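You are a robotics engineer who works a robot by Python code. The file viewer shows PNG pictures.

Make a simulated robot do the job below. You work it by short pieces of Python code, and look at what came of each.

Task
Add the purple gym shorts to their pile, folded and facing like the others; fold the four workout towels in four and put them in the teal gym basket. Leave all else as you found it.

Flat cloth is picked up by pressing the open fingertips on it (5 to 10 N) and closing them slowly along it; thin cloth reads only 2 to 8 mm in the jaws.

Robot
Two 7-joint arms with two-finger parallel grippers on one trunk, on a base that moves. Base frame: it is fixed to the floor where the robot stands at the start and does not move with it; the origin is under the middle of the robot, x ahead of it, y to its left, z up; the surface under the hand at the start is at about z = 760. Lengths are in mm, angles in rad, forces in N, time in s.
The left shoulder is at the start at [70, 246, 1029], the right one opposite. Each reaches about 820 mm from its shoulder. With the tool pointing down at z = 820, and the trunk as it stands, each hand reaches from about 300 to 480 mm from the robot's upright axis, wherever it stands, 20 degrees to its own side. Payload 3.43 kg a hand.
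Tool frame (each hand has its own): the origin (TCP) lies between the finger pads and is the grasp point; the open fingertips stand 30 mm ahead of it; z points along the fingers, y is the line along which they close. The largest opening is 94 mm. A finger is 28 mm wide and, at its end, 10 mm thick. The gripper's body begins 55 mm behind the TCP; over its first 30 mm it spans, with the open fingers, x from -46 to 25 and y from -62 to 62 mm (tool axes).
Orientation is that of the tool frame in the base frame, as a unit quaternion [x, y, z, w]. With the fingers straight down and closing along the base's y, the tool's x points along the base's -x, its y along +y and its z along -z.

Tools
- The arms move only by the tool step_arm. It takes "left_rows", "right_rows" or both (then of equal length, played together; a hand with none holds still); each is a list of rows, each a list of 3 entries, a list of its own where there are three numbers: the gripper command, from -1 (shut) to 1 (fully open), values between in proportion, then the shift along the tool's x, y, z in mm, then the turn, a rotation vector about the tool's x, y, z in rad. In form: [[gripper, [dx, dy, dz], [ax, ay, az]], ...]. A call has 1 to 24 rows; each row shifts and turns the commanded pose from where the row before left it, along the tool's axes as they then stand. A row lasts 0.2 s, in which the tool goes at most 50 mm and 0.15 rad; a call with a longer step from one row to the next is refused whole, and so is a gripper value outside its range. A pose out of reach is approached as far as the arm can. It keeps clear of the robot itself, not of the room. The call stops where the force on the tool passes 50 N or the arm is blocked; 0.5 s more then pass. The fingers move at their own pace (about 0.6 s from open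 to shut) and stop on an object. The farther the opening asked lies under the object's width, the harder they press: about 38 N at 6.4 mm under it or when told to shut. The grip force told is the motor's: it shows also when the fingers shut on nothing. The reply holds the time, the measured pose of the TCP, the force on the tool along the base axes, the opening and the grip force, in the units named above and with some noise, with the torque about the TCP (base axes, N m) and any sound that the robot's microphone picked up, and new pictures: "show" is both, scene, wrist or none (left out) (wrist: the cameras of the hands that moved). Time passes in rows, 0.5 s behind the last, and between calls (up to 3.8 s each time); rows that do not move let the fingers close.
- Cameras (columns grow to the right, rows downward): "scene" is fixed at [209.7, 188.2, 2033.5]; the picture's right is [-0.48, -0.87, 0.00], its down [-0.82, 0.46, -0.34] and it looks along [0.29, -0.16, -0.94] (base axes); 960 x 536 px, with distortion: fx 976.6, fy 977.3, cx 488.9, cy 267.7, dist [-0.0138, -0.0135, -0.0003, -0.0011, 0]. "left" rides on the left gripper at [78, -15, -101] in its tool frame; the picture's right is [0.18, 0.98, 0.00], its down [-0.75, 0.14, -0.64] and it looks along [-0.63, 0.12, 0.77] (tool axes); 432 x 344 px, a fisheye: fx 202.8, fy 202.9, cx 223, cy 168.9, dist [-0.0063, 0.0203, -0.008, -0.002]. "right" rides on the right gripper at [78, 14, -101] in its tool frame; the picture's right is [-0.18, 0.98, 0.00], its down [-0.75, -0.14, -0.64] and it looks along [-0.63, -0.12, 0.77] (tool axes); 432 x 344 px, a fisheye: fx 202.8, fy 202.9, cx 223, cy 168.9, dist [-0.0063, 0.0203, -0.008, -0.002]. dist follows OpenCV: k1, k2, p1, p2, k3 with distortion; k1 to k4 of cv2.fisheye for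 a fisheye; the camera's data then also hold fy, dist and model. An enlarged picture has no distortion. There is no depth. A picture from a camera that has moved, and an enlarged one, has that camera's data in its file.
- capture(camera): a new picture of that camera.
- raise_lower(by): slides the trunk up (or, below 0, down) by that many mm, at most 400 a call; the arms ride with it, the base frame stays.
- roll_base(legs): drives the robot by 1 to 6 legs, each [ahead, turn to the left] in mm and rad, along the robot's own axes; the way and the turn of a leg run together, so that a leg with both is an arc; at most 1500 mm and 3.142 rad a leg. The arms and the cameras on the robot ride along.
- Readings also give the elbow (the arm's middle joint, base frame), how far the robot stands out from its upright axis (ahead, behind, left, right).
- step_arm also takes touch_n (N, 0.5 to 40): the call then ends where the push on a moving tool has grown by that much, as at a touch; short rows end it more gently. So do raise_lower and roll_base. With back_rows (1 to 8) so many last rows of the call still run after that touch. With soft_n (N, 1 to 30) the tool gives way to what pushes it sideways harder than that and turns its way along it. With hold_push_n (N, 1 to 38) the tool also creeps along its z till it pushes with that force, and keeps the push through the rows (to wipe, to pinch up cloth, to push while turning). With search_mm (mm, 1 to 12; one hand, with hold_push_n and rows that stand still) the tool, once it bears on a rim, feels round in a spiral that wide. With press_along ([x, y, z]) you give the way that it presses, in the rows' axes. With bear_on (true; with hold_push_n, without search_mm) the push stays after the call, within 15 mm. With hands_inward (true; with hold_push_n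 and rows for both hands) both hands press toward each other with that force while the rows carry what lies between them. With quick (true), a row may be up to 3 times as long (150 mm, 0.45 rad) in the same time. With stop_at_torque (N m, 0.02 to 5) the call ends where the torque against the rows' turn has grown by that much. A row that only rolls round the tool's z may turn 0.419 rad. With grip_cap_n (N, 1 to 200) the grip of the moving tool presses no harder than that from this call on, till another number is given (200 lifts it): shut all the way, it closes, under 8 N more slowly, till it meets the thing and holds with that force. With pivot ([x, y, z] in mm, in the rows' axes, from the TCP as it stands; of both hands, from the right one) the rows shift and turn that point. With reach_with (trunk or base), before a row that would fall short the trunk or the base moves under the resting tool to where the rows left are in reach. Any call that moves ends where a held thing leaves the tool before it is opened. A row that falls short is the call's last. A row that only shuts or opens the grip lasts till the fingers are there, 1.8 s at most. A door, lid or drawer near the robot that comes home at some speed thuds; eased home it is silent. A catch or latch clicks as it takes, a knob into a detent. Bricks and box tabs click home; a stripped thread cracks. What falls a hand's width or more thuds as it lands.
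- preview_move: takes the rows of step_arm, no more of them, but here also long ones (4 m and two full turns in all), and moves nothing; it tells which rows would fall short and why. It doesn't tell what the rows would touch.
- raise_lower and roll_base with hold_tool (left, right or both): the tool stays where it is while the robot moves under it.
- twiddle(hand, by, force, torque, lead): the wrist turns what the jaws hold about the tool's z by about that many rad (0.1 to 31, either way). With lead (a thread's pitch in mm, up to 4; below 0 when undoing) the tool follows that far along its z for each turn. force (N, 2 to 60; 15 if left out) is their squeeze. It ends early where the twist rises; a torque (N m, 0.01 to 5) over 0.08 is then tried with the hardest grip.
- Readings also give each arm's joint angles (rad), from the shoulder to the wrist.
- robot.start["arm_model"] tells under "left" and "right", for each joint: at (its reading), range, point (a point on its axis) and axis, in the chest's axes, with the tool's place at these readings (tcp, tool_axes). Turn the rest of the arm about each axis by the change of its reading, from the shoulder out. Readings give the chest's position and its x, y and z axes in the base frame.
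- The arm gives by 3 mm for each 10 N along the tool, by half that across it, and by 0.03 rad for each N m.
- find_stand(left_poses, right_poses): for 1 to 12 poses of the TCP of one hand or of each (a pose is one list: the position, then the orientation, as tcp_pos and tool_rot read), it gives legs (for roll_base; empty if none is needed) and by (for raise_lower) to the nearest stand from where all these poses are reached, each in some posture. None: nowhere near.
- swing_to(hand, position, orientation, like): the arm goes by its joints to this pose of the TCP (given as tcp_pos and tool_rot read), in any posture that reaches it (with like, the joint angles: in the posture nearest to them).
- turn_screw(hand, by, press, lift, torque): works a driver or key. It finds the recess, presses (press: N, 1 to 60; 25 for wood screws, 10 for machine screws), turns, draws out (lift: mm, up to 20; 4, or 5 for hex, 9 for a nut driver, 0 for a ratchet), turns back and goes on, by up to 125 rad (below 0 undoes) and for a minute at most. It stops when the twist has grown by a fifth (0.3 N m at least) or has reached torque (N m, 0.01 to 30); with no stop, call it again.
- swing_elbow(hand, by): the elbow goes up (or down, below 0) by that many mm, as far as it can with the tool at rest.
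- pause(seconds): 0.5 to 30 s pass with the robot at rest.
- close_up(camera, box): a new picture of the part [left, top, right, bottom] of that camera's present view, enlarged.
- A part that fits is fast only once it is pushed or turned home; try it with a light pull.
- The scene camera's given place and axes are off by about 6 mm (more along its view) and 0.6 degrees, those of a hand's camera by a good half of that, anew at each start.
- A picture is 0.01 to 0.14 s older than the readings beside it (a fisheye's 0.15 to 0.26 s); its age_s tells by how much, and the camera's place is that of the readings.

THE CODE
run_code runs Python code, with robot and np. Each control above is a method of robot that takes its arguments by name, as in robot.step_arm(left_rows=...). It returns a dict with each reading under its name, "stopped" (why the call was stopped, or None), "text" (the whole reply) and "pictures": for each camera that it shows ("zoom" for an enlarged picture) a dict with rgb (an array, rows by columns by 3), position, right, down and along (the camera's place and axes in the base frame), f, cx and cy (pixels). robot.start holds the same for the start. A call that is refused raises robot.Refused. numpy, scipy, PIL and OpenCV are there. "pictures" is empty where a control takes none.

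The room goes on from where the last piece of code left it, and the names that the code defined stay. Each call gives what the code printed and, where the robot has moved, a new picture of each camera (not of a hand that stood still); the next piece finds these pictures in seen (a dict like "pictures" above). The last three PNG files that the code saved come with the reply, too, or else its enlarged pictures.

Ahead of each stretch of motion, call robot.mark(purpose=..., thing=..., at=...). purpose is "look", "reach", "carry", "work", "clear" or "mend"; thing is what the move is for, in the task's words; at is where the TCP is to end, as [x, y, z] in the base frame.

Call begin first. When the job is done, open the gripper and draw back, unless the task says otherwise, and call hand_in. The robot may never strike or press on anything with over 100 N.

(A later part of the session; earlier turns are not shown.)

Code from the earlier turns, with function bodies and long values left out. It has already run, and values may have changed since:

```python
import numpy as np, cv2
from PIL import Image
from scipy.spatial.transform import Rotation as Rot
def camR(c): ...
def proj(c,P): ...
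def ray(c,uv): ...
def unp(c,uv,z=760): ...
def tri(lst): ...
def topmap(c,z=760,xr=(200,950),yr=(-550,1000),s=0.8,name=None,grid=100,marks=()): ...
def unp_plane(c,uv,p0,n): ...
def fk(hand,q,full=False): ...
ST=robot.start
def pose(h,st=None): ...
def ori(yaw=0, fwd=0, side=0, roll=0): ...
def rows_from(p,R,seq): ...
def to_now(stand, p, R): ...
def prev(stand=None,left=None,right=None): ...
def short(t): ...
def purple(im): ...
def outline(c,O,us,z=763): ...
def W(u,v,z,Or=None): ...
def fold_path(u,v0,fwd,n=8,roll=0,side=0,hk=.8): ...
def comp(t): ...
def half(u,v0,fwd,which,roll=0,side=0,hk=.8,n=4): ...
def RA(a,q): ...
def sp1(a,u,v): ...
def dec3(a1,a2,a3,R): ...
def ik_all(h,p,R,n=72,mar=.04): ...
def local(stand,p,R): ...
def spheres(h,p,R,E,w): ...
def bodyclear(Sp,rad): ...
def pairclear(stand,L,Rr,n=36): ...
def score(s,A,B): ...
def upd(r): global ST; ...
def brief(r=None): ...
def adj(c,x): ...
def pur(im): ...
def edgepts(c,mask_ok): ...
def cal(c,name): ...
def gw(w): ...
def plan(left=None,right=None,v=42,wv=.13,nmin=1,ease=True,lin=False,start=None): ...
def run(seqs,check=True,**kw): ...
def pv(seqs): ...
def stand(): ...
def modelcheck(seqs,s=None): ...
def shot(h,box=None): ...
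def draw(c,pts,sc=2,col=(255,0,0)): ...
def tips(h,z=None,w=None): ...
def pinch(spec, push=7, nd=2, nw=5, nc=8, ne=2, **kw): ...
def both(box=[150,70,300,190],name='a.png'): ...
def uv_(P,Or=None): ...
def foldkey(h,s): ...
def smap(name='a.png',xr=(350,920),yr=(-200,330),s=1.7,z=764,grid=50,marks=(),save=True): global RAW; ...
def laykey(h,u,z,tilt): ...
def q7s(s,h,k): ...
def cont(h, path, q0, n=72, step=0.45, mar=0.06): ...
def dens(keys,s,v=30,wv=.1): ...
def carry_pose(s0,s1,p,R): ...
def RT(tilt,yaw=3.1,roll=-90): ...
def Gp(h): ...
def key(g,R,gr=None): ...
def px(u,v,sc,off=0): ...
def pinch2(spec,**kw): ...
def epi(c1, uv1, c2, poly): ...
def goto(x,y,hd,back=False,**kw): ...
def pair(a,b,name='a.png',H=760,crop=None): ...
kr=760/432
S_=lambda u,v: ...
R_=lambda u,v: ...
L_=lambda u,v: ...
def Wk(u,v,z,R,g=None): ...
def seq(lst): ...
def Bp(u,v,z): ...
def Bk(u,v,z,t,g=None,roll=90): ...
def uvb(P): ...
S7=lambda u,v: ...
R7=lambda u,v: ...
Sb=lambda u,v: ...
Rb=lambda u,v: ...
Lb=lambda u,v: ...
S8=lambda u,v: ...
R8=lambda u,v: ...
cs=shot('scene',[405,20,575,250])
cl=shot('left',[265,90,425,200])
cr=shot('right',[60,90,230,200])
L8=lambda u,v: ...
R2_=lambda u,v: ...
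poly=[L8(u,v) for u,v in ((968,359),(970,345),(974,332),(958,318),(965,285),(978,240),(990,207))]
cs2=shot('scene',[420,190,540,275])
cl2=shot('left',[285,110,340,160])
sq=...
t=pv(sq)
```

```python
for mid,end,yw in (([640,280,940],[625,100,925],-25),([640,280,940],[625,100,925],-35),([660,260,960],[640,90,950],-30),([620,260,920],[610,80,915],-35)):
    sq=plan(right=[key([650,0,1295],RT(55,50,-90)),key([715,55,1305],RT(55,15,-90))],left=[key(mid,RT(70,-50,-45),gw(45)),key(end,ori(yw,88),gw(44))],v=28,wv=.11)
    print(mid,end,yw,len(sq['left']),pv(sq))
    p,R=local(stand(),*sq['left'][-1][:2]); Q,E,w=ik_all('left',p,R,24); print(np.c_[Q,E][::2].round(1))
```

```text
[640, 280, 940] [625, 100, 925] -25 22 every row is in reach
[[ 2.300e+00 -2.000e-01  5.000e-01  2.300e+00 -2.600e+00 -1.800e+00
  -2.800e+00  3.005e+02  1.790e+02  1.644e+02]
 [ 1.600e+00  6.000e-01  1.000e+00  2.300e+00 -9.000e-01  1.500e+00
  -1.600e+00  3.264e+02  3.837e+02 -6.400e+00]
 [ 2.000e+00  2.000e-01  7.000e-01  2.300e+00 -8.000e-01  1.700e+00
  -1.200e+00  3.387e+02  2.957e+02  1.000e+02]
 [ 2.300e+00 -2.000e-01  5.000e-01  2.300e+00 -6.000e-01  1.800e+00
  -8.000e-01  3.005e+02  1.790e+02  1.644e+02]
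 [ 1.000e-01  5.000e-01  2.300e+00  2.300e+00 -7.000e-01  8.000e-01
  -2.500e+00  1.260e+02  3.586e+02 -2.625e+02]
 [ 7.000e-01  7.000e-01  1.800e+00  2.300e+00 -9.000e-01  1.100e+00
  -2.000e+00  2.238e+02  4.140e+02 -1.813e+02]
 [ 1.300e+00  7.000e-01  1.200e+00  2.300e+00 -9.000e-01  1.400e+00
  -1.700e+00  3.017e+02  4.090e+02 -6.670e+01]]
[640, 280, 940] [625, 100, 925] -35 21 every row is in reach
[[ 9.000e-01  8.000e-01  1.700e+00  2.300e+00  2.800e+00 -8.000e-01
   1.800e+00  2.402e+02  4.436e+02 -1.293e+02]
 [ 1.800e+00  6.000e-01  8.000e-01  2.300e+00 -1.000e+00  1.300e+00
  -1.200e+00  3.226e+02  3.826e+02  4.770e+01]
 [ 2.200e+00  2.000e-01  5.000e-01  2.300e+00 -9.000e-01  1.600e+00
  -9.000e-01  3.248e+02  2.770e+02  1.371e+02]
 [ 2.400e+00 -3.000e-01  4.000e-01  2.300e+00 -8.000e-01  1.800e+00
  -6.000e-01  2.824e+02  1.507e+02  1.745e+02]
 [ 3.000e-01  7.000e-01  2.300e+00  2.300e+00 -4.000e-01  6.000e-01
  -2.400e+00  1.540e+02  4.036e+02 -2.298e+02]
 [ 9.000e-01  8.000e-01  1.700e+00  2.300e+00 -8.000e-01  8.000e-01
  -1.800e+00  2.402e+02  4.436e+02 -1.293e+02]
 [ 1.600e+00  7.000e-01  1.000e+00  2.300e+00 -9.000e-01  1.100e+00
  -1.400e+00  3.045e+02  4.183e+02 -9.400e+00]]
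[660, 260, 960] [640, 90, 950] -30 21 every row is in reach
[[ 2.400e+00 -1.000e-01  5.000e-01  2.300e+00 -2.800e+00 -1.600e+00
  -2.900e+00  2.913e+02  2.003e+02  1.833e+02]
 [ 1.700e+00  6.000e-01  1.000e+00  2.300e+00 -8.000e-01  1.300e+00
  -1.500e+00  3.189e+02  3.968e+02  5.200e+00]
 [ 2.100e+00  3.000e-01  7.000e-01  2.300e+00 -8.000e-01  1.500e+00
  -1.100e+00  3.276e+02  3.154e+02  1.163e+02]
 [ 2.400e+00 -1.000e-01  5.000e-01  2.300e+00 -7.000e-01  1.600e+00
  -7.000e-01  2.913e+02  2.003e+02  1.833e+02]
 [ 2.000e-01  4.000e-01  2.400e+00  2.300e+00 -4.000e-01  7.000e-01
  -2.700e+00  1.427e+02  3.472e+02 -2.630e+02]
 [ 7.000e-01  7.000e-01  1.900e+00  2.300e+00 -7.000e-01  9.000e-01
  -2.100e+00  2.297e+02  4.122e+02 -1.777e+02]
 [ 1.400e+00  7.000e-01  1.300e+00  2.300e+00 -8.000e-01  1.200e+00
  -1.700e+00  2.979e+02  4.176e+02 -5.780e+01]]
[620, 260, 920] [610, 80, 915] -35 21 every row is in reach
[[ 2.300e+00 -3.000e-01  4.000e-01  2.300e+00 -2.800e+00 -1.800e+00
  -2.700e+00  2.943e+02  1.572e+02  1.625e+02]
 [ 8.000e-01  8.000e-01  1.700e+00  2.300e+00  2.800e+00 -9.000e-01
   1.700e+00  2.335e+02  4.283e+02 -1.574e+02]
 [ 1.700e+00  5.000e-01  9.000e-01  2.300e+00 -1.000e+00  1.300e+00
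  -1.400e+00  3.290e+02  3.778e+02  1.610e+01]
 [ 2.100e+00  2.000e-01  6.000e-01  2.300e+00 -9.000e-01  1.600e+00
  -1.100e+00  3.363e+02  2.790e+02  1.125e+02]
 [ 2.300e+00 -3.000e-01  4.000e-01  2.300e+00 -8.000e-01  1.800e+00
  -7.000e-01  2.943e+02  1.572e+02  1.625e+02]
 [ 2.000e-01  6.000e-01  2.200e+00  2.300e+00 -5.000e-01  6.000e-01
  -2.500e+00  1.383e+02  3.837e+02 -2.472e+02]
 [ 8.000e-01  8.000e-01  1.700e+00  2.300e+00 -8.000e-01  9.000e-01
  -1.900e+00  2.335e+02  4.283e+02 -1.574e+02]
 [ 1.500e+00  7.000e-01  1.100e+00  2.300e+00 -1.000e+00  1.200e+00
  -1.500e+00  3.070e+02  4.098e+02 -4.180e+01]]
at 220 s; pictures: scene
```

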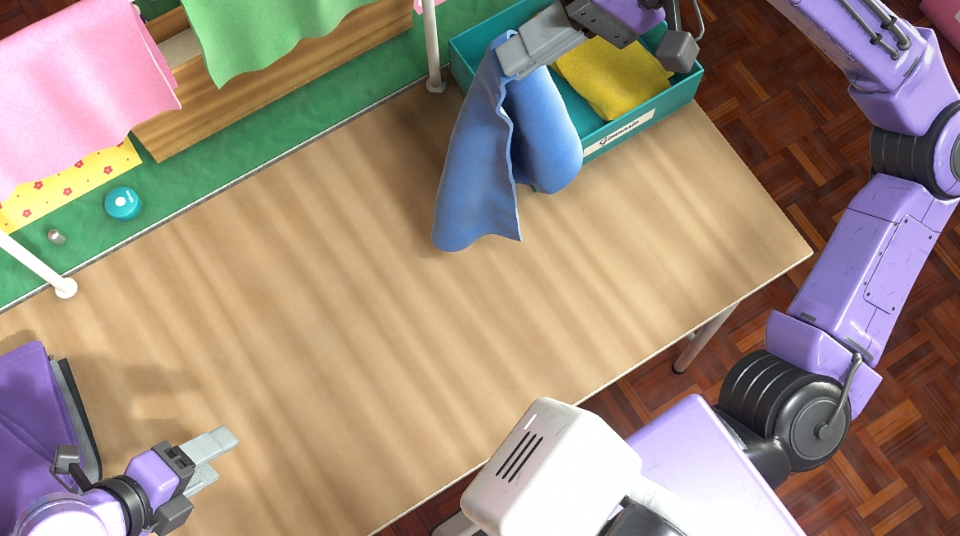

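```python
sq=plan(right=[key([650,0,1295],RT(55,50,-90)),key([715,55,1305],RT(55,15,-90))],left=[key([640,280,940],RT(70,-50,-45),gw(60)),key([622,102,925],ori(-28,88),gw(60))],v=28,wv=.11)
t=pv(sq); print(t)
if 'every' in t:
    robot.mark(purpose='reach',thing='blue workout towel',at=sq['left'][-1][0].round().tolist())
    run(sq); brief()
    ims=[]
    for i in range(6):
        r=robot.capture(camera='left'); ims.append(r['pictures']['left']['rgb']); print(r.get('t'),r['pictures']['left'].get('age_s'))
    Image.fromarray(np.vstack([np.hstack(ims[:3]),np.hstack(ims[3:])])).save('a.png')
```

```text
every row is in reach
rows 21 err {'left': 1.3, 'right': 1.8} stop None ["left joints allow a turn about the tool's z of: [2.269, -6.109]", "right joints allow a turn about the tool's z of: [0.349, -6.109]"]
t=224.3 stop=None base=[141.8, 82.8, 0.086] chest z=1091.1
 left: p=[595.1, 116.3, 927.2] F=[1.9, -3.8, -0.1] w=59.2 gf=0.0 q=[1.265, 0.754, 1.288, 2.299, -0.925, 1.239, -1.698] el=[390.0, 529.0, 1014.0]
 right: p=[690.1, 49.8, 1322.9] F=[-1.4, 0.9, -0.2] w=2.5 gf=35.3 q=[2.578, 0.543, 1.328, 1.566, -1.028, -1.456, 2.882] el=[392.0, -269.0, 1310.0]
None 0.217
None 0.244
None 0.237
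None 0.22
None 0.213
None 0.23
at 225 s; pictures: scene, right, left, a.png
```

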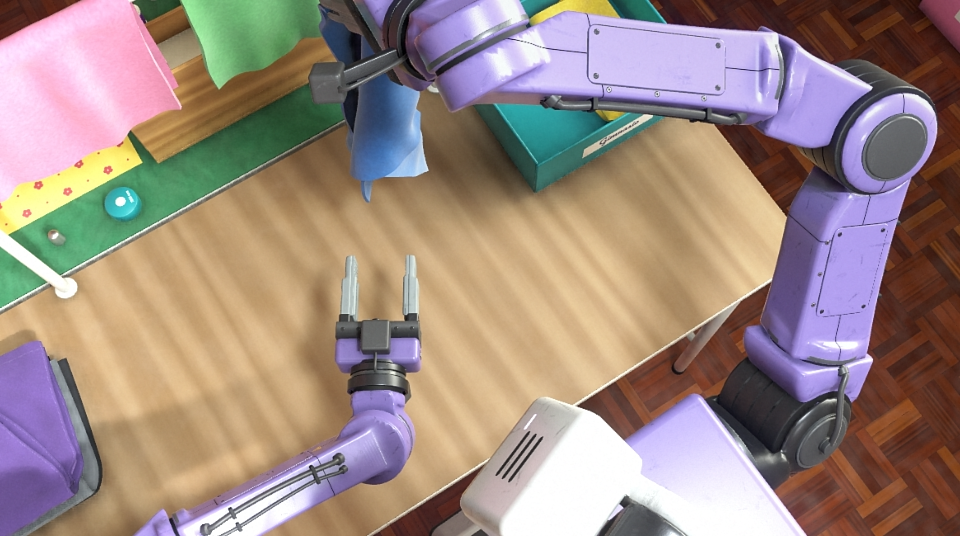

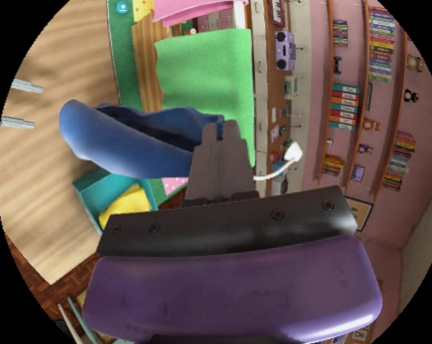

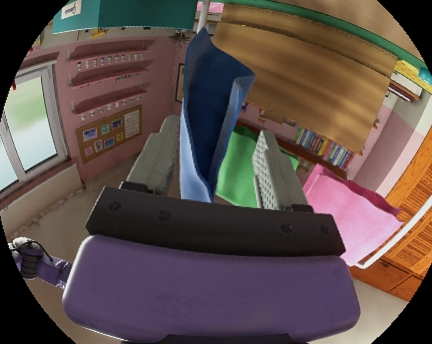

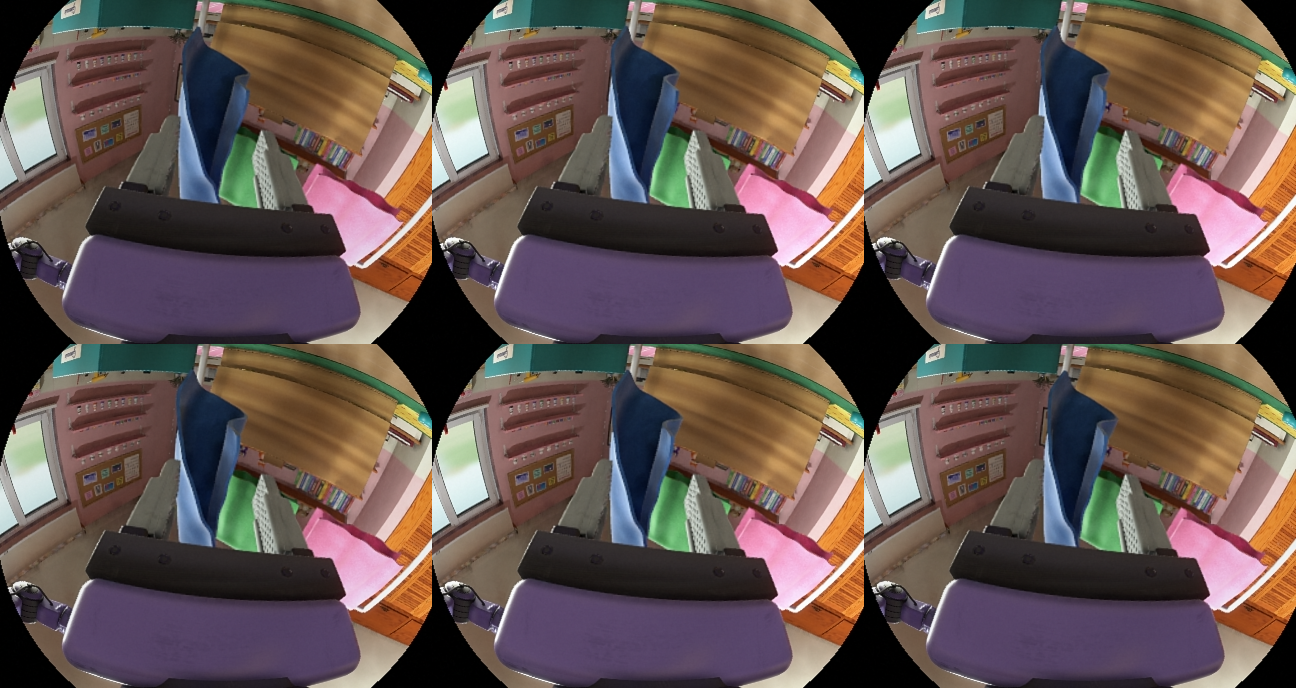

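```python
ims=[]
for i in range(12):
    c=robot.capture(camera='scene')['pictures']['scene']; ims.append(cv2.resize(c['rgb'][120:280,320:450],None,fx=2,fy=2))
Image.fromarray(np.vstack([np.hstack(ims[:6]),np.hstack(ims[6:])])).save('b.png')
cs=shot('scene',[330,140,450,230]); cl=shot('left',[160,20,290,170]); print(pair(cs,cl,crop=(300,1060)))
```

```text
760
at 229 s; pictures: b.png, a.png
```

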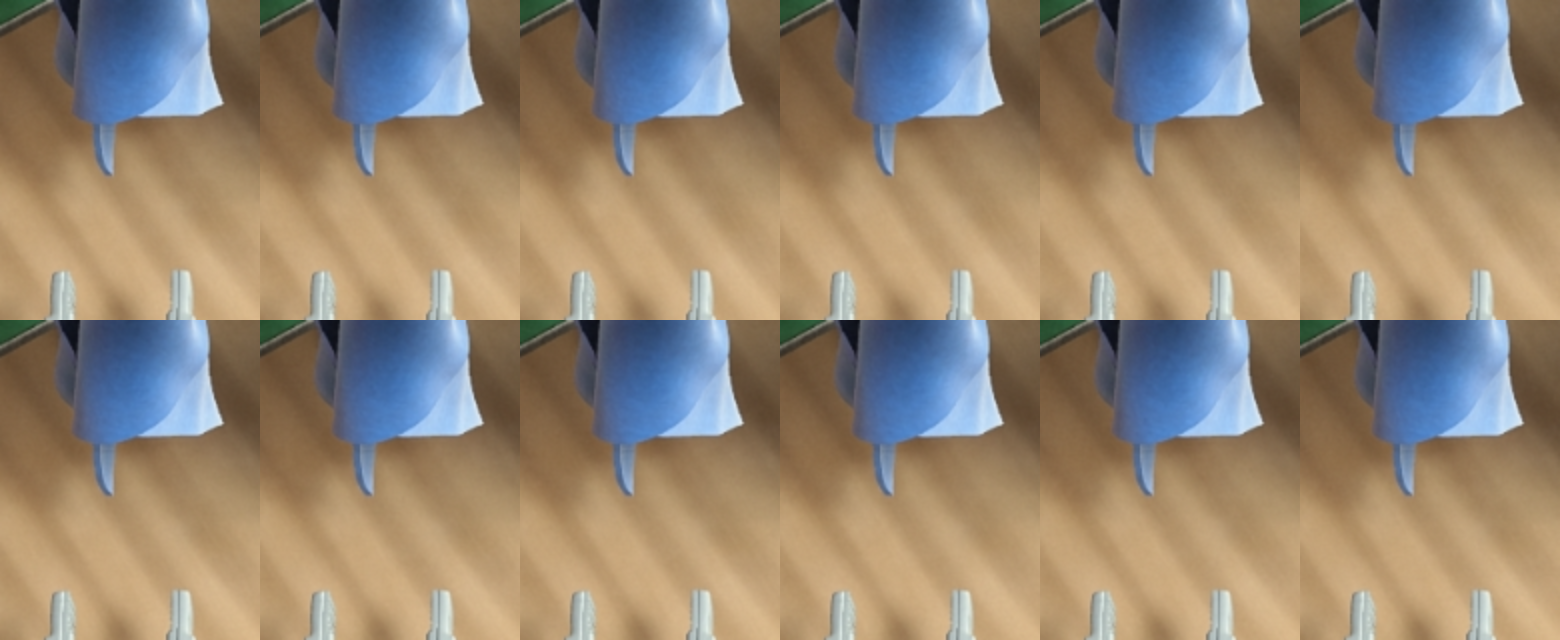

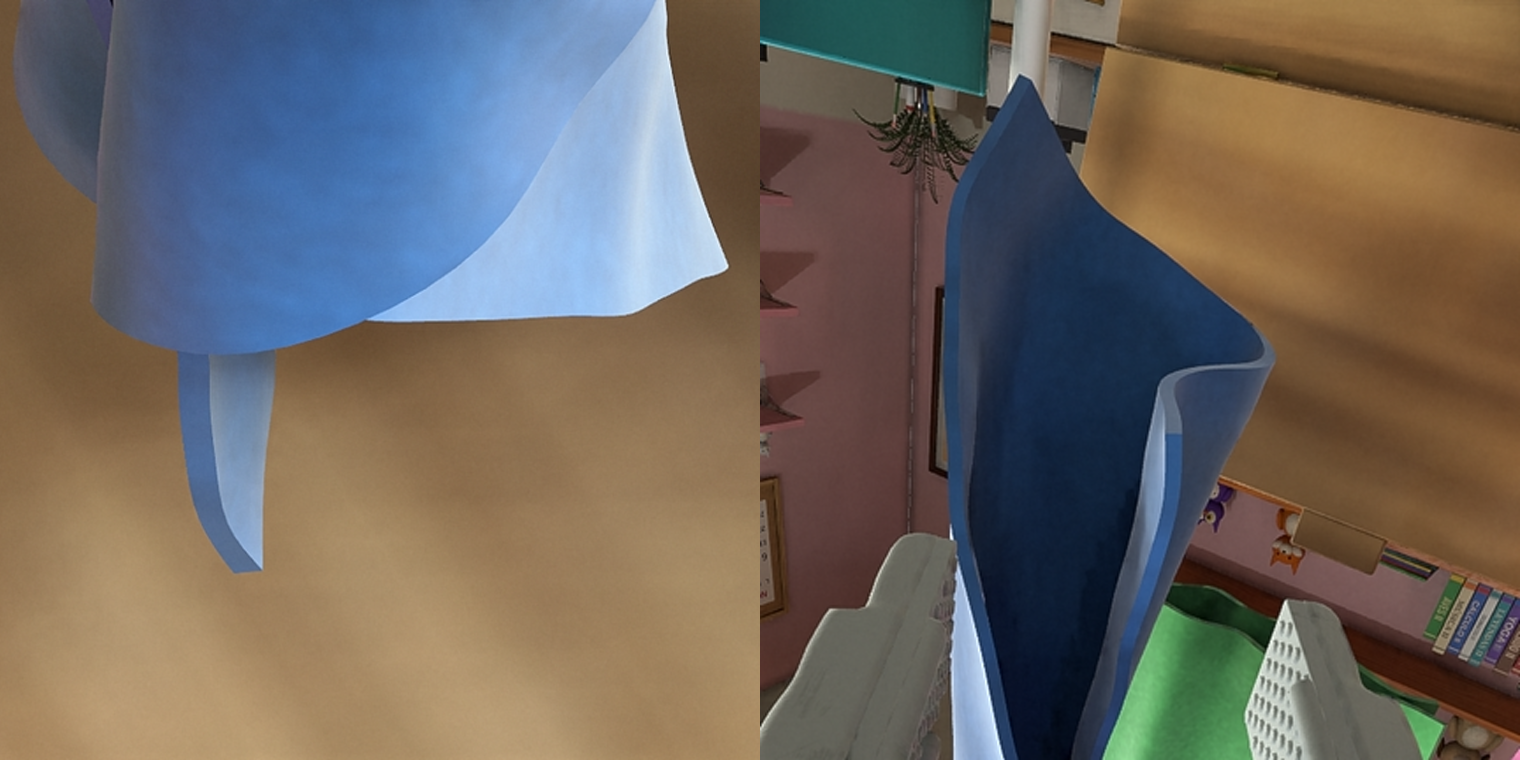

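```python
K_,e=tri([(cs,S8(248,571)),(cl,L8(1174,433))]); print(K_,e)
poly=[L8(u,v) for u,v in ((1174,433),(1174,500),(1160,570),(1130,660),(1100,750))]
print([epi(cs,S8(*q),cl,poly) for q in ((205,490),(196,400))])
poly=[L8(u,v) for u,v in ((1167,433),(1160,400),(1162,383),(1190,370))]
print([epi(cs,S8(*q),cl,poly) for q in ((265,470),(273,370))])
print('other edge',tri([(cs,S8(728,267)),(cl,L8(1022,76))]))
```

```text
[693.4  76.6 909. ] [0.4, 0.4]
[(array([700.9,  77.6, 924.9]), [0.0, 0.0]), (array([712.9,  72.6, 928. ]), [0.0, 0.0])]
[(array([707. ,  66.7, 907.9]), [0.0, 0.0]), (array([722.2,  58.4, 905.6]), [0.4, 0.4])]
other edge (array([735.4, -13.8, 845.3]), [7.6, 7.6])
at 229 s; pictures: none, as the robot has not moved
```

```python
Rg=ori(-31,88); eS=np.array([.85,-.52,0]); gt=K_+23*eS+[0,1,15]
sq=plan(left=[key(gt-35*eS,Rg,gw(36)),key(gt,Rg,gw(36))],v=28)
sq['left']+=[(*key(gt,Rg)[:2],gw(18)),(*key(gt,Rg)[:2],-1),(*key(gt,Rg)[:2],-1)]
t=pv(sq); print(len(sq['left']),t)
if 'every' in t:
    robot.mark(purpose='reach',thing='blue workout towel',at=sq['left'][-1][0].round().tolist())
    run(sq); brief(); cs=shot('scene',[330,140,450,230]); cl=shot('left',[150,40,300,190]); print(pair(cs,cl,crop=(300,1060)))
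```

```text
9 every row is in reach
rows 9 err {'left': 0.9} stop None ["left joints allow a turn about the tool's z of: [2.443, -6.283]"]
t=231.5 stop=None base=[141.8, 82.8, 0.086] chest z=1090.8
 left: p=[686.9, 80.3, 924.7] F=[1.6, -4.7, -0.5] w=2.5 gf=38.0 q=[1.326, 0.571, 1.349, 1.951, -0.764, 0.967, -1.525] el=[427.0, 486.1, 1022.0]
 right: p=[689.8, 49.0, 1322.6] F=[-1.6, 1.2, -0.4] w=2.5 gf=35.7 q=[2.578, 0.545, 1.33, 1.569, -1.028, -1.454, 2.88] el=[392.0, -270.0, 1309.0]
760
at 232 s; pictures: scene, left, a.png
```

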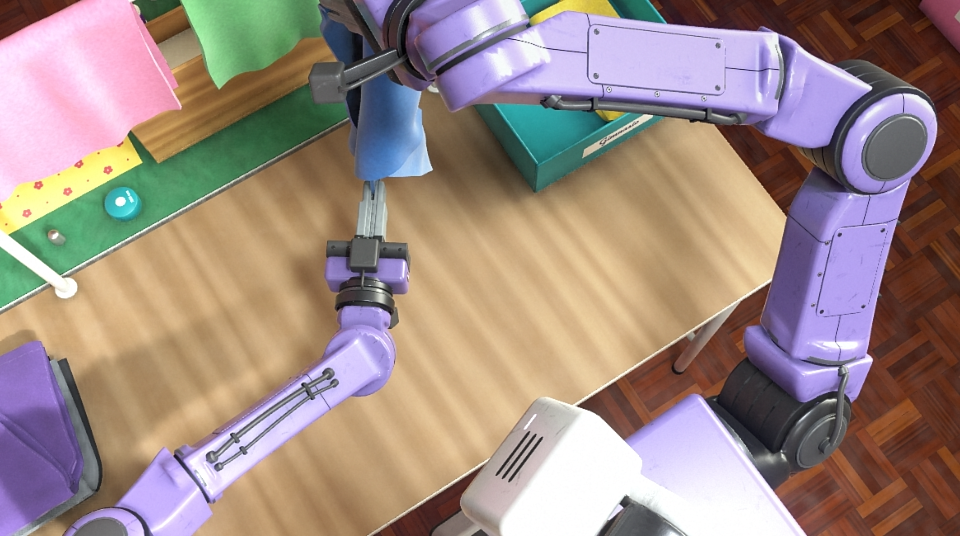

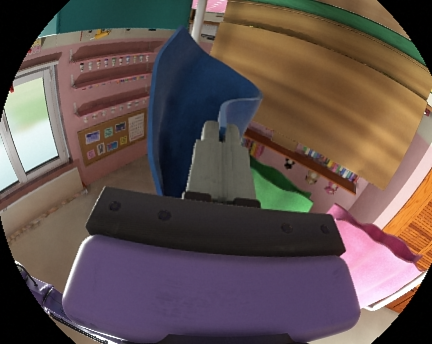

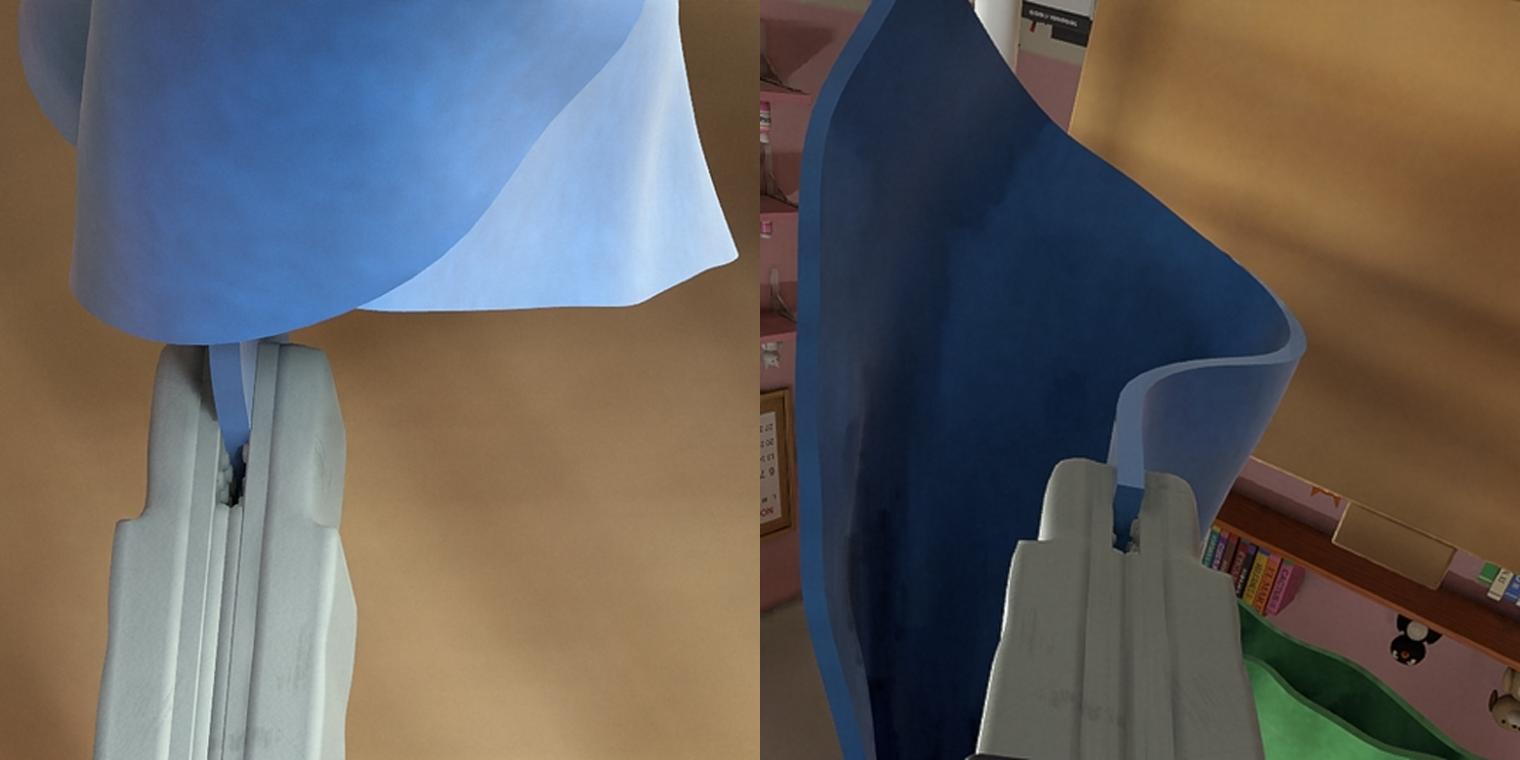

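```python
Ow=np.array([560,155,0.])
RRs=RT(60,93,-90); RLs=RT(55,3,-90)
sq=plan(right=[key([665,0,1250],RT(56,40,-90)),key([620,-40,1130],RT(58,72,-90)),Wk(10,-188,1015,RRs)],left=[key([670,170,1000],RT(80,-25,-35)),key([640,290,1040],RT(65,-10,-70)),Wk(30,190,1025,RLs)],v=24,wv=.09)
print(len(sq['left']),pv(sq),max(np.linalg.norm(a[0]+a[1].apply([0,0,30])-b[0]-b[1].apply([0,0,30])) for a,b in zip(sq['left'],sq['right'])))
s2=plan(right=[Wk(-10,-188,955,RRs),Wk(145,-188,860,RRs),Wk(60,-188,830,RRs),Wk(20,-188,780,RT(55,93,-90))],left=[Wk(10,190,965,RLs),Wk(165,190,868,RLs),Wk(60,190,830,RLs),Wk(22,190,780,RLs)],v=40,start={h:sq[h][-1][:2] for h in sq},lin=True)
print(pv({h:sq[h]+s2[h] for h in sq}))
```

```text
21 L[17,18,19,20,21] joint 1, 4, 7 9.0 378.6607980765899
L[12,13,14,15,16,17,18] joint 1, 4, 7 9.0
at 232 s; pictures: scene
```

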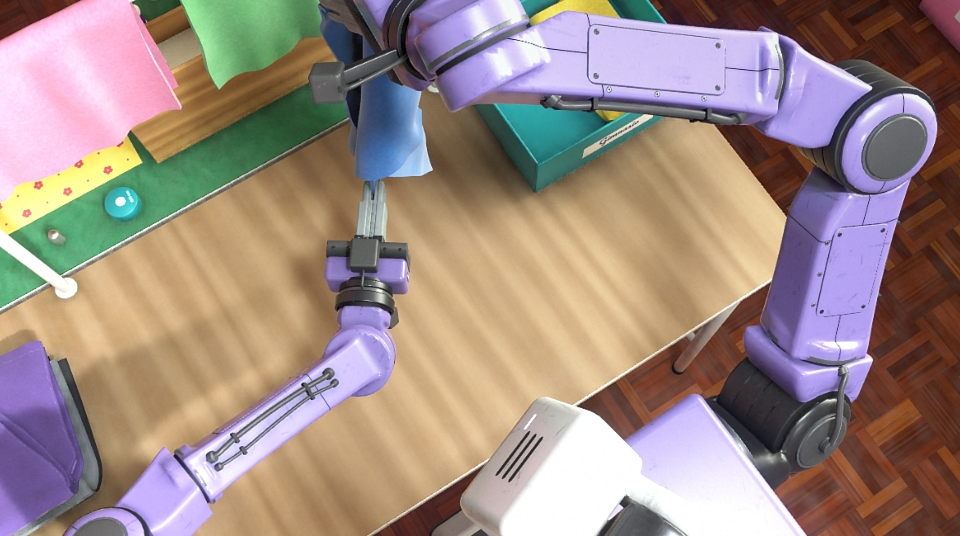

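```python
def world(s,P,T):
    Rz=Rot.from_euler('z',s[2],degrees=True); return Rz.apply(P)+[s[0],s[1],1029.1+s[3]],Rz*Rot.from_matrix(T)
def jpath(h,target,n,elbow_z=0,neg=True):
    s=stand(); p,R=local(s,*target[:2]); Q,E,w=ik_all(h,p,R,144); m=(Q[:,5]<0)==neg; Q,E=Q[m],E[m]
    q0=np.array(ST[h+'_joint angles']); i=(np.abs(E[:,2]-elbow_z)+30*np.abs(Q-q0).sum(1)).argmin(); q1=Q[i]
    p0,R0=pose(h); pa,Ra=world(s,*fk(h,q0)); out=[]
    for t in np.linspace(0,1,n+1)[1:]:
        pp,RR=world(s,*fk(h,q0+(q1-q0)*t)); out.append((pp+(p0-pa)*(1-t),RR))
    return out,q1
RLh=RT(35,3,-90)
for ez in (-40,20,80):
    jp,q1=jpath('left',Wk(30,190,1025,RLh),6,ez); print(q1.round(2),[ (p+R.apply([0,0,30])).round().tolist() for p,R in jp])
    rk=[key([690,35,1285],RT(55,25,-90)),key([665,10,1250],RT(56,40,-90)),key([640,-15,1200],RT(57,55,-90)),key([615,-30,1140],RT(58,70,-90)),key([595,-35,1075],RT(59,82,-90)),Wk(10,-188,1015,RRs)]
    sq=plan(right=rk,left=jp,v=28,wv=.1)
    print(len(sq['left']),pv(sq),[round(np.linalg.norm(a[0]+a[1].apply([0,0,30])-b[0]-b[1].apply([0,0,30]))) for a,b in zip(sq['left'],sq['right'])][::2])
    s2=plan(right=[Wk(-10,-188,955,RRs),Wk(145,-188,860,RRs),Wk(60,-188,830,RRs),Wk(20,-188,780,RT(55,93,-90))],left=[Wk(15,190,965,RLh),Wk(165,190,868,RT(45,3,-90)),Wk(60,190,830,RT(50,3,-90)),Wk(22,190,780,RLs)],v=40,start={h:sq[h][-1][:2] for h in sq},lin=True)
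    print(pv({h:sq[h]+s2[h] for h in sq}))
```

```text
[ 1.13  1.13  2.45  2.39 -1.16 -2.16  0.19] [[662.0, 21.0, 1000.0], [598.0, 14.0, 1037.0], [549.0, 43.0, 1030.0], [536.0, 111.0, 1001.0], [556.0, 216.0, 988.0], [580.0, 346.0, 1025.0]]
28 every row is in reach [373, 331, 288, 248, 222, 208, 199, 205, 216, 234, 262, 294, 332, 370]
every row is in reach
[ 1.74  1.27  1.82  2.39 -1.19 -1.84  0.08] [[674.0, 37.0, 990.0], [620.0, 35.0, 1018.0], [576.0, 65.0, 1011.0], [560.0, 130.0, 991.0], [568.0, 228.0, 987.0], [580.0, 346.0, 1025.0]]
25 every row is in reach [372, 327, 285, 248, 228, 216, 215, 226, 244, 274, 310, 351, 379]
every row is in reach
[ 2.44  1.25  1.1   2.39 -1.2  -1.59  0.  ] [[678.0, 45.0, 981.0], [632.0, 50.0, 999.0], [596.0, 87.0, 991.0], [579.0, 155.0, 980.0], [579.0, 246.0, 987.0], [580.0, 346.0, 1025.0]]
24 every row is in reach [373, 334, 298, 268, 250, 238, 236, 247, 266, 296, 332, 370]
every row is in reach
at 232 s; pictures: scene
```

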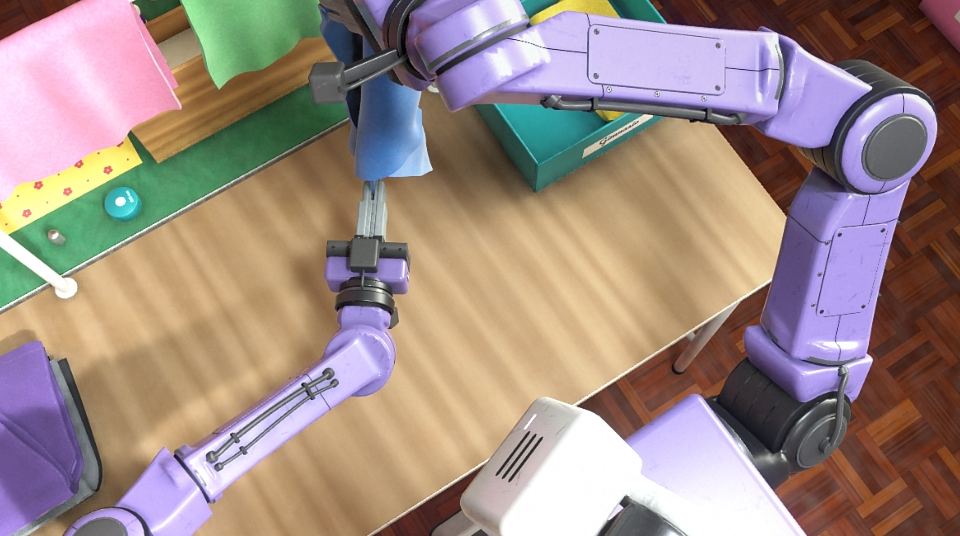

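```python
jp2=[(p+[0,0,dz],R) for (p,R),dz in zip(jp,(5,15,28,35,28,8))]
rk[-1]=Wk(10,-188,1025,RRs)
sq=plan(right=rk,left=jp2,v=29,wv=.105); t=pv(sq); print(len(sq['left']),t)
if 'every' in t:
    robot.mark(purpose='work',thing='blue workout towel',at=sq['left'][-1][0].round().tolist())
    run(sq); brief()
```

```text
23 every row is in reach
rows 23 err {'left': 2.5, 'right': 1.0} stop None ["left joints allow a turn about the tool's z of: [2.967, -3.142]", "right joints allow a turn about the tool's z of: [2.269, -3.84]"]
t=236.9 stop=None base=[141.8, 82.8, 0.086] chest z=1091.7
 left: p=[565.0, 345.5, 1058.4] F=[0.9, -2.9, -0.2] w=2.5 gf=38.0 q=[2.955, 1.045, 0.576, 2.367, -1.14, -1.29, -0.129] el=[221.0, 578.0, 1244.0]
 right: p=[581.0, -57.5, 1040.6] F=[-0.2, 2.0, 0.2] w=2.5 gf=35.3 q=[1.883, 1.424, 1.375, 2.107, -0.276, -1.183, 0.817] el=[330.0, -433.0, 1108.0]
at 237 s; pictures: scene, right, left
```

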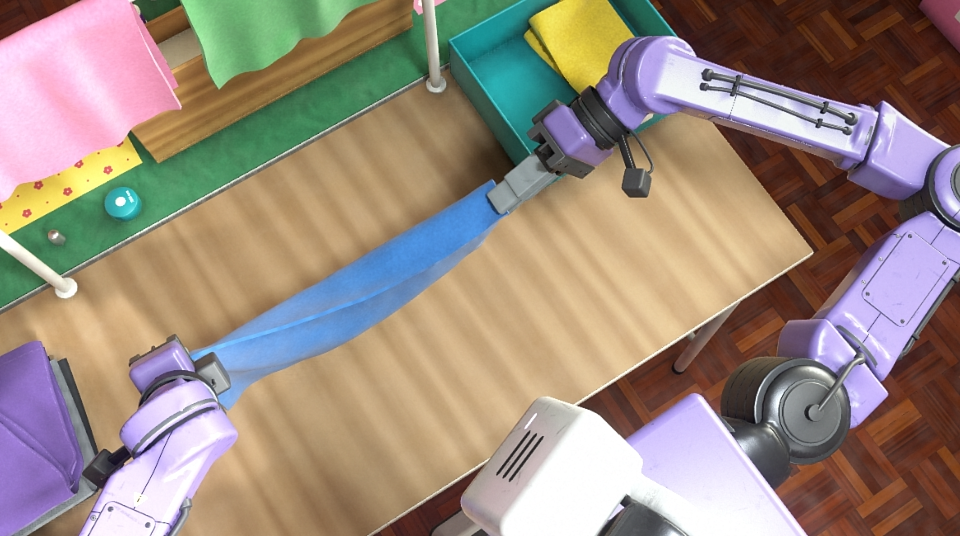

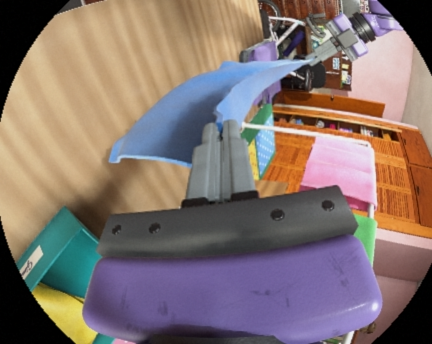

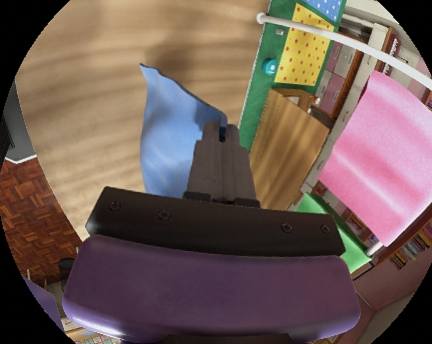

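```python
cs=shot('scene',[180,170,530,420]); cl=shot('left',[125,50,240,160]); cr=shot('right',[100,45,320,180])
Image.fromarray(cs['rgb']).save('a.png'); pair(cl,cr,'b.png')
```

```text
at 239 s; pictures: a.png, b.png
```

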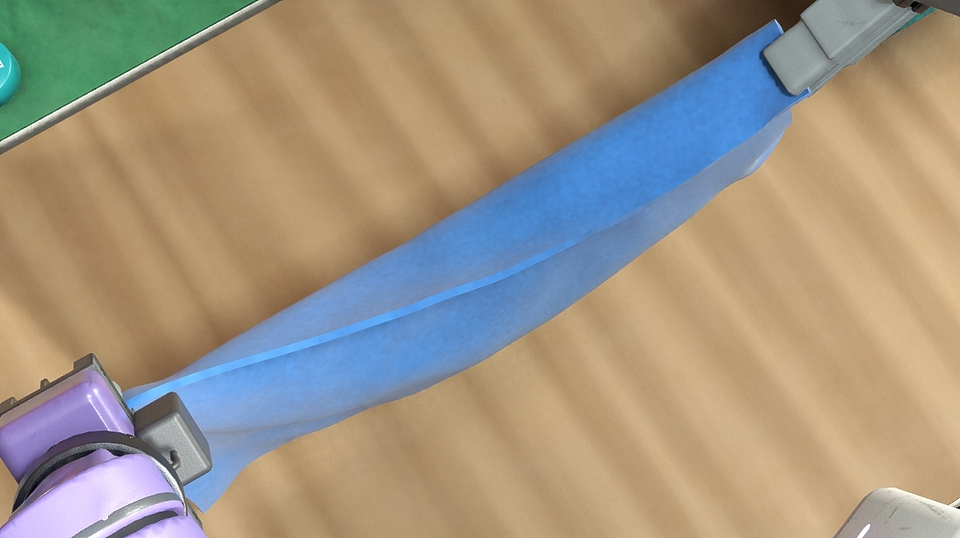

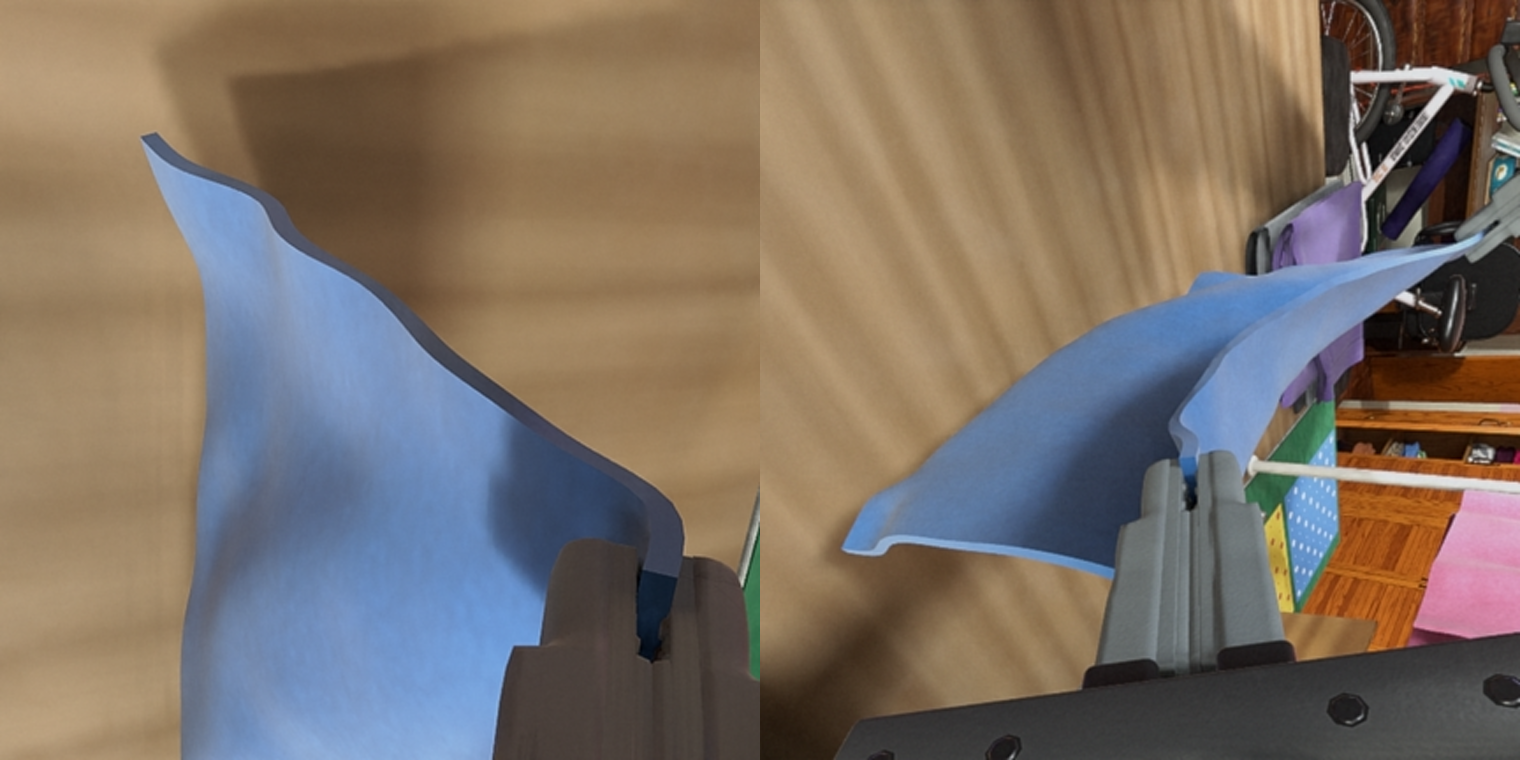

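```python
a,e=tri([(cs,(204,513)),(cl,L_(145,137)),(cr,R_(1197,274))]); print('left bottom',uv_(a,Ow),e)
a,e=tri([(cs,(752,174)),(cr,R_(843,549))]); print('right bottom',uv_(a,Ow),e)
print(uv_(Gp('left'),Ow),uv_(Gp('right'),Ow))
print(uv_(unp(cs,[(300,437),(480,360),(620,268)],815),Ow))
```

```text
left bottom [[ 34.4 197.6 799.3]] [0.6, 0.7, 0.2]
right bottom [[  60.7 -196.4  778.9]] [9.3, 9.3]
[[  32.4  189.9 1033.8]] [[   9.6 -187.3 1025.6]]
[[ 39.8 127.6 815. ]
 [ 24.7  14.2 815. ]
 [ 30.2 -86.4 815. ]]
at 239 s; pictures: none, as the robot has not moved
```

```python
sq=plan(right=[Wk(0,-188,983,RRs),Wk(30,-188,958,RRs),Wk(93,-188,909,RRs),Wk(163,-188,868,RRs)],
        left=[Wk(32,191,993,RLh),Wk(62,191,966,RLh),Wk(125,191,915,RT(40,3,-90)),Wk(195,191,872,RT(45,3,-90))],v=22)
t=pv(sq); print(len(sq['left']),t)
if 'every' in t:
    robot.mark(purpose='work',thing='blue workout towel',at=sq['left'][-1][0].round().tolist())
    run(sq); brief(); smap(xr=(520,840),yr=(-120,440),s=2.2); both([60,20,330,200],'b.png')
```

```text
13 every row is in reach
rows 13 err {'left': 0.7, 'right': 0.8} stop None ["left joints allow a turn about the tool's z of: [4.363, -2.967]", "right joints allow a turn about the tool's z of: [3.142, -3.84]"]
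t=242.1 stop=None base=[141.8, 82.8, 0.086] chest z=1091.0
 left: p=[722.7, 354.7, 893.3] F=[0.6, -3.0, -0.5] w=2.5 gf=37.6 q=[2.136, 0.798, 0.71, 1.939, -2.066, -0.836, 0.152] el=[366.0, 543.0, 1188.0]
 right: p=[734.6, -49.3, 883.5] F=[-1.8, 2.4, -0.5] w=2.5 gf=35.2 q=[1.513, 0.916, 1.33, 1.36, -0.089, -1.192, 0.293] el=[452.0, -352.0, 1073.0]
at 242 s; pictures: scene, right, left, a.png, b.png
```

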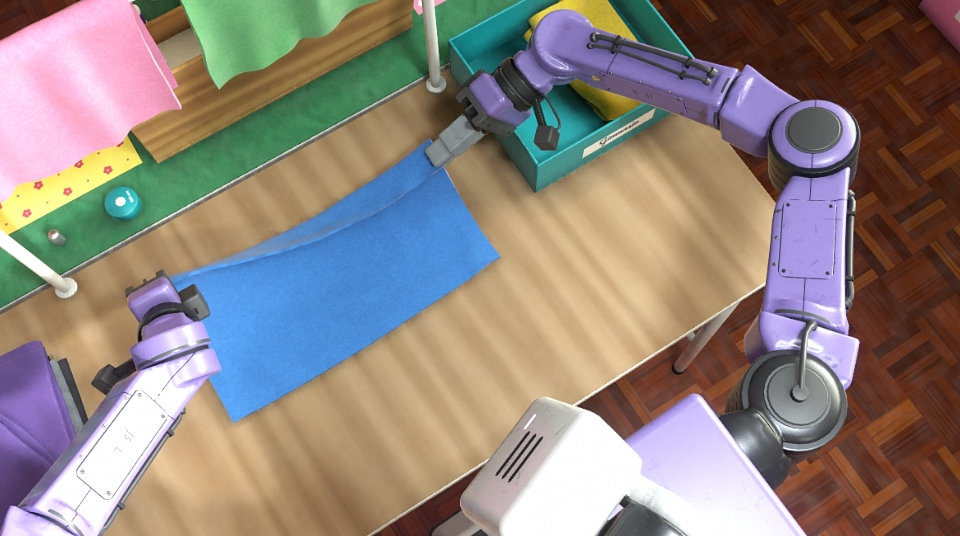

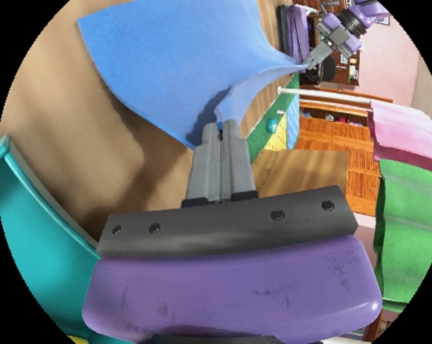

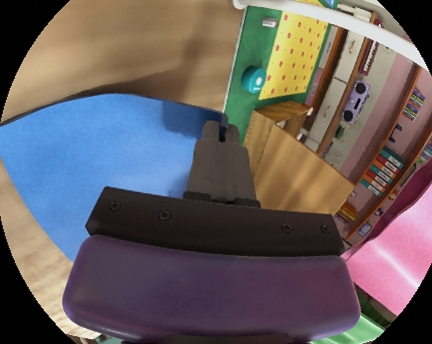

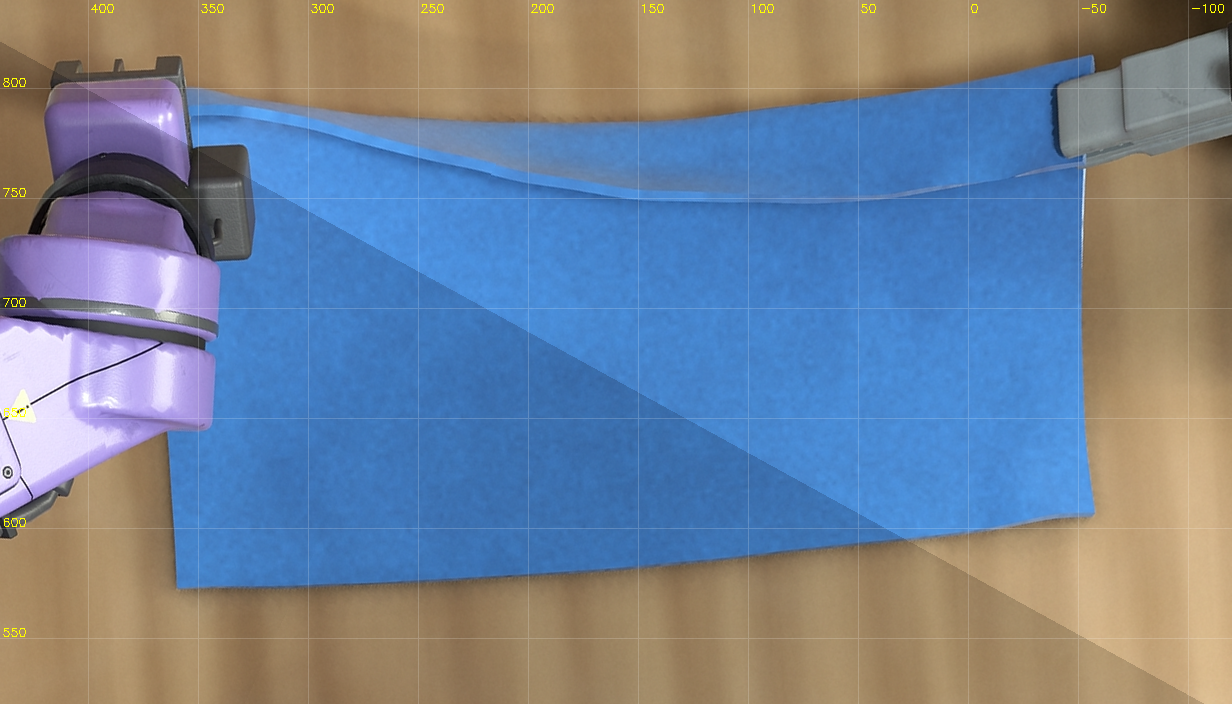

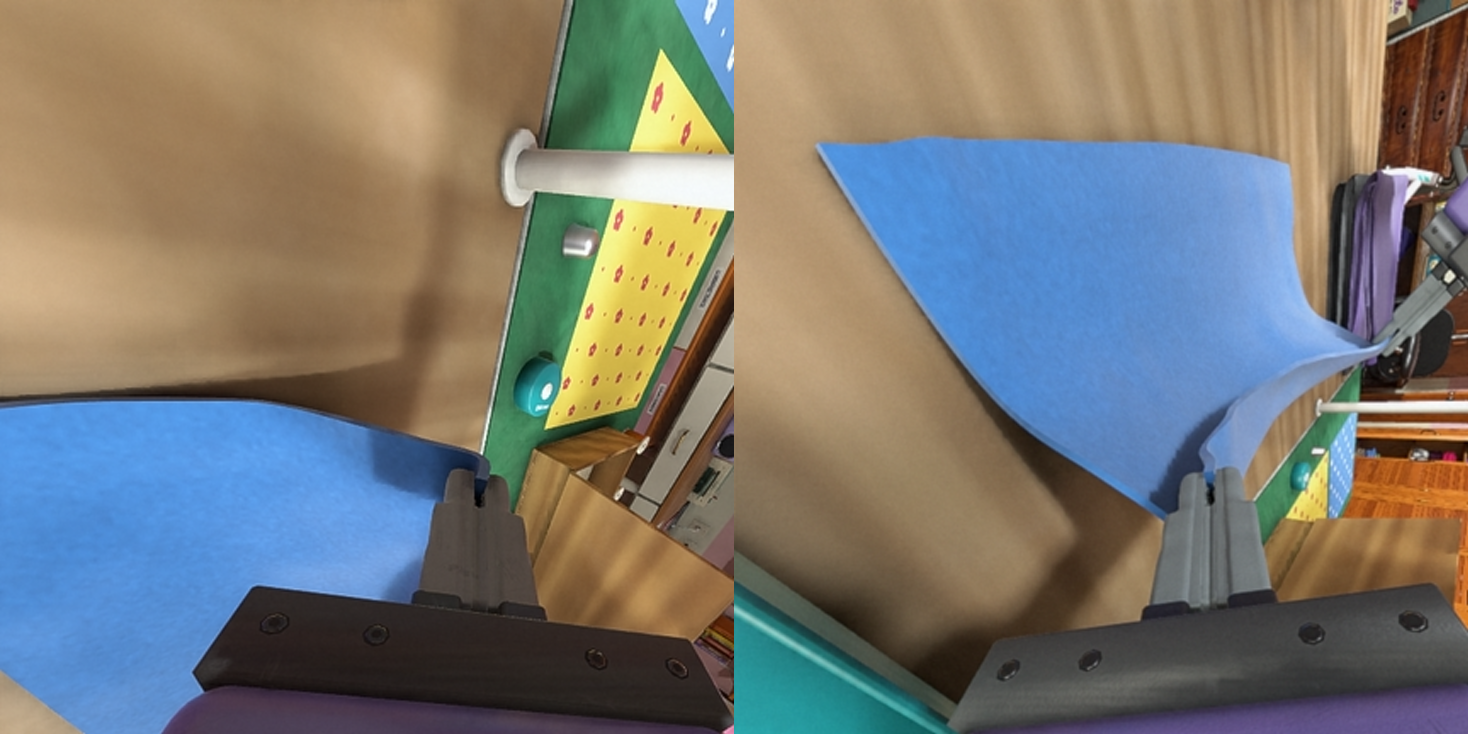

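```python
RRe=RT(55,94.7,-90); RLe=RT(55,4.7,-90)
sq=plan(right=[key([690,-32,866],RRs),key([642,-42,825],RT(57,94,-90)),key([617,-44,781],RRe)],
        left=[key([685,351,868],RT(48,4,-90)),key([615,345,825],RT(52,4.5,-90)),key([581,342,781],RLe)],v=22)
t=pv(sq); print(len(sq['left']),t)
if 'every' in t:
    robot.mark(purpose='work',thing='blue workout towel',at=sq['left'][-1][0].round().tolist())
    run(sq); brief(); smap(xr=(520,780),yr=(-120,440),s=2.2); both([130,40,330,200],'b.png')
```

```text
11 every row is in reach
rows 11 err {'left': 28.2, 'right': 45.2} stop stopped in row 11 (right hand): the force on the tool passed its limit at 53 N (the readings are from after the stop); the commanded pose is now the measured one ["left joints allow a turn about the tool's z of: [3.316, -2.618]", "right joints allow a turn about the tool's z of: [3.665, -3.491]", 'stops so far: 1, the hardest at 53 N', 'stopped in row 11 (right hand): the force on the tool passed its limit at 53 N (the readings are from after the stop); the commanded pose is now the measured one']
t=245.0 stop=stopped in row 11 (right hand): the force on the tool passed its limit at 53 N (the readings are from after the stop); the commanded pose is now the measured one base=[142.0, 82.8, 0.088] chest z=1090.3
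 left: p=[573.9, 341.6, 820.3] F=[0.8, -3.8, -0.2] w=2.5 gf=38.3 q=[1.93, 1.049, 0.592, 2.419, -2.681, -1.323, 0.752] el=[324.0, 588.0, 1123.0]
 right: p=[638.6, -64.0, 838.7] F=[2.2, 5.0, 6.6] w=2.5 gf=36.5 q=[1.59, 1.166, 1.19, 1.813, -0.483, -0.962, 0.356] el=[397.0, -400.0, 1082.0]
at 245 s; hardest force stop 53 N; pictures: scene, right, left, a.png, b.png
```

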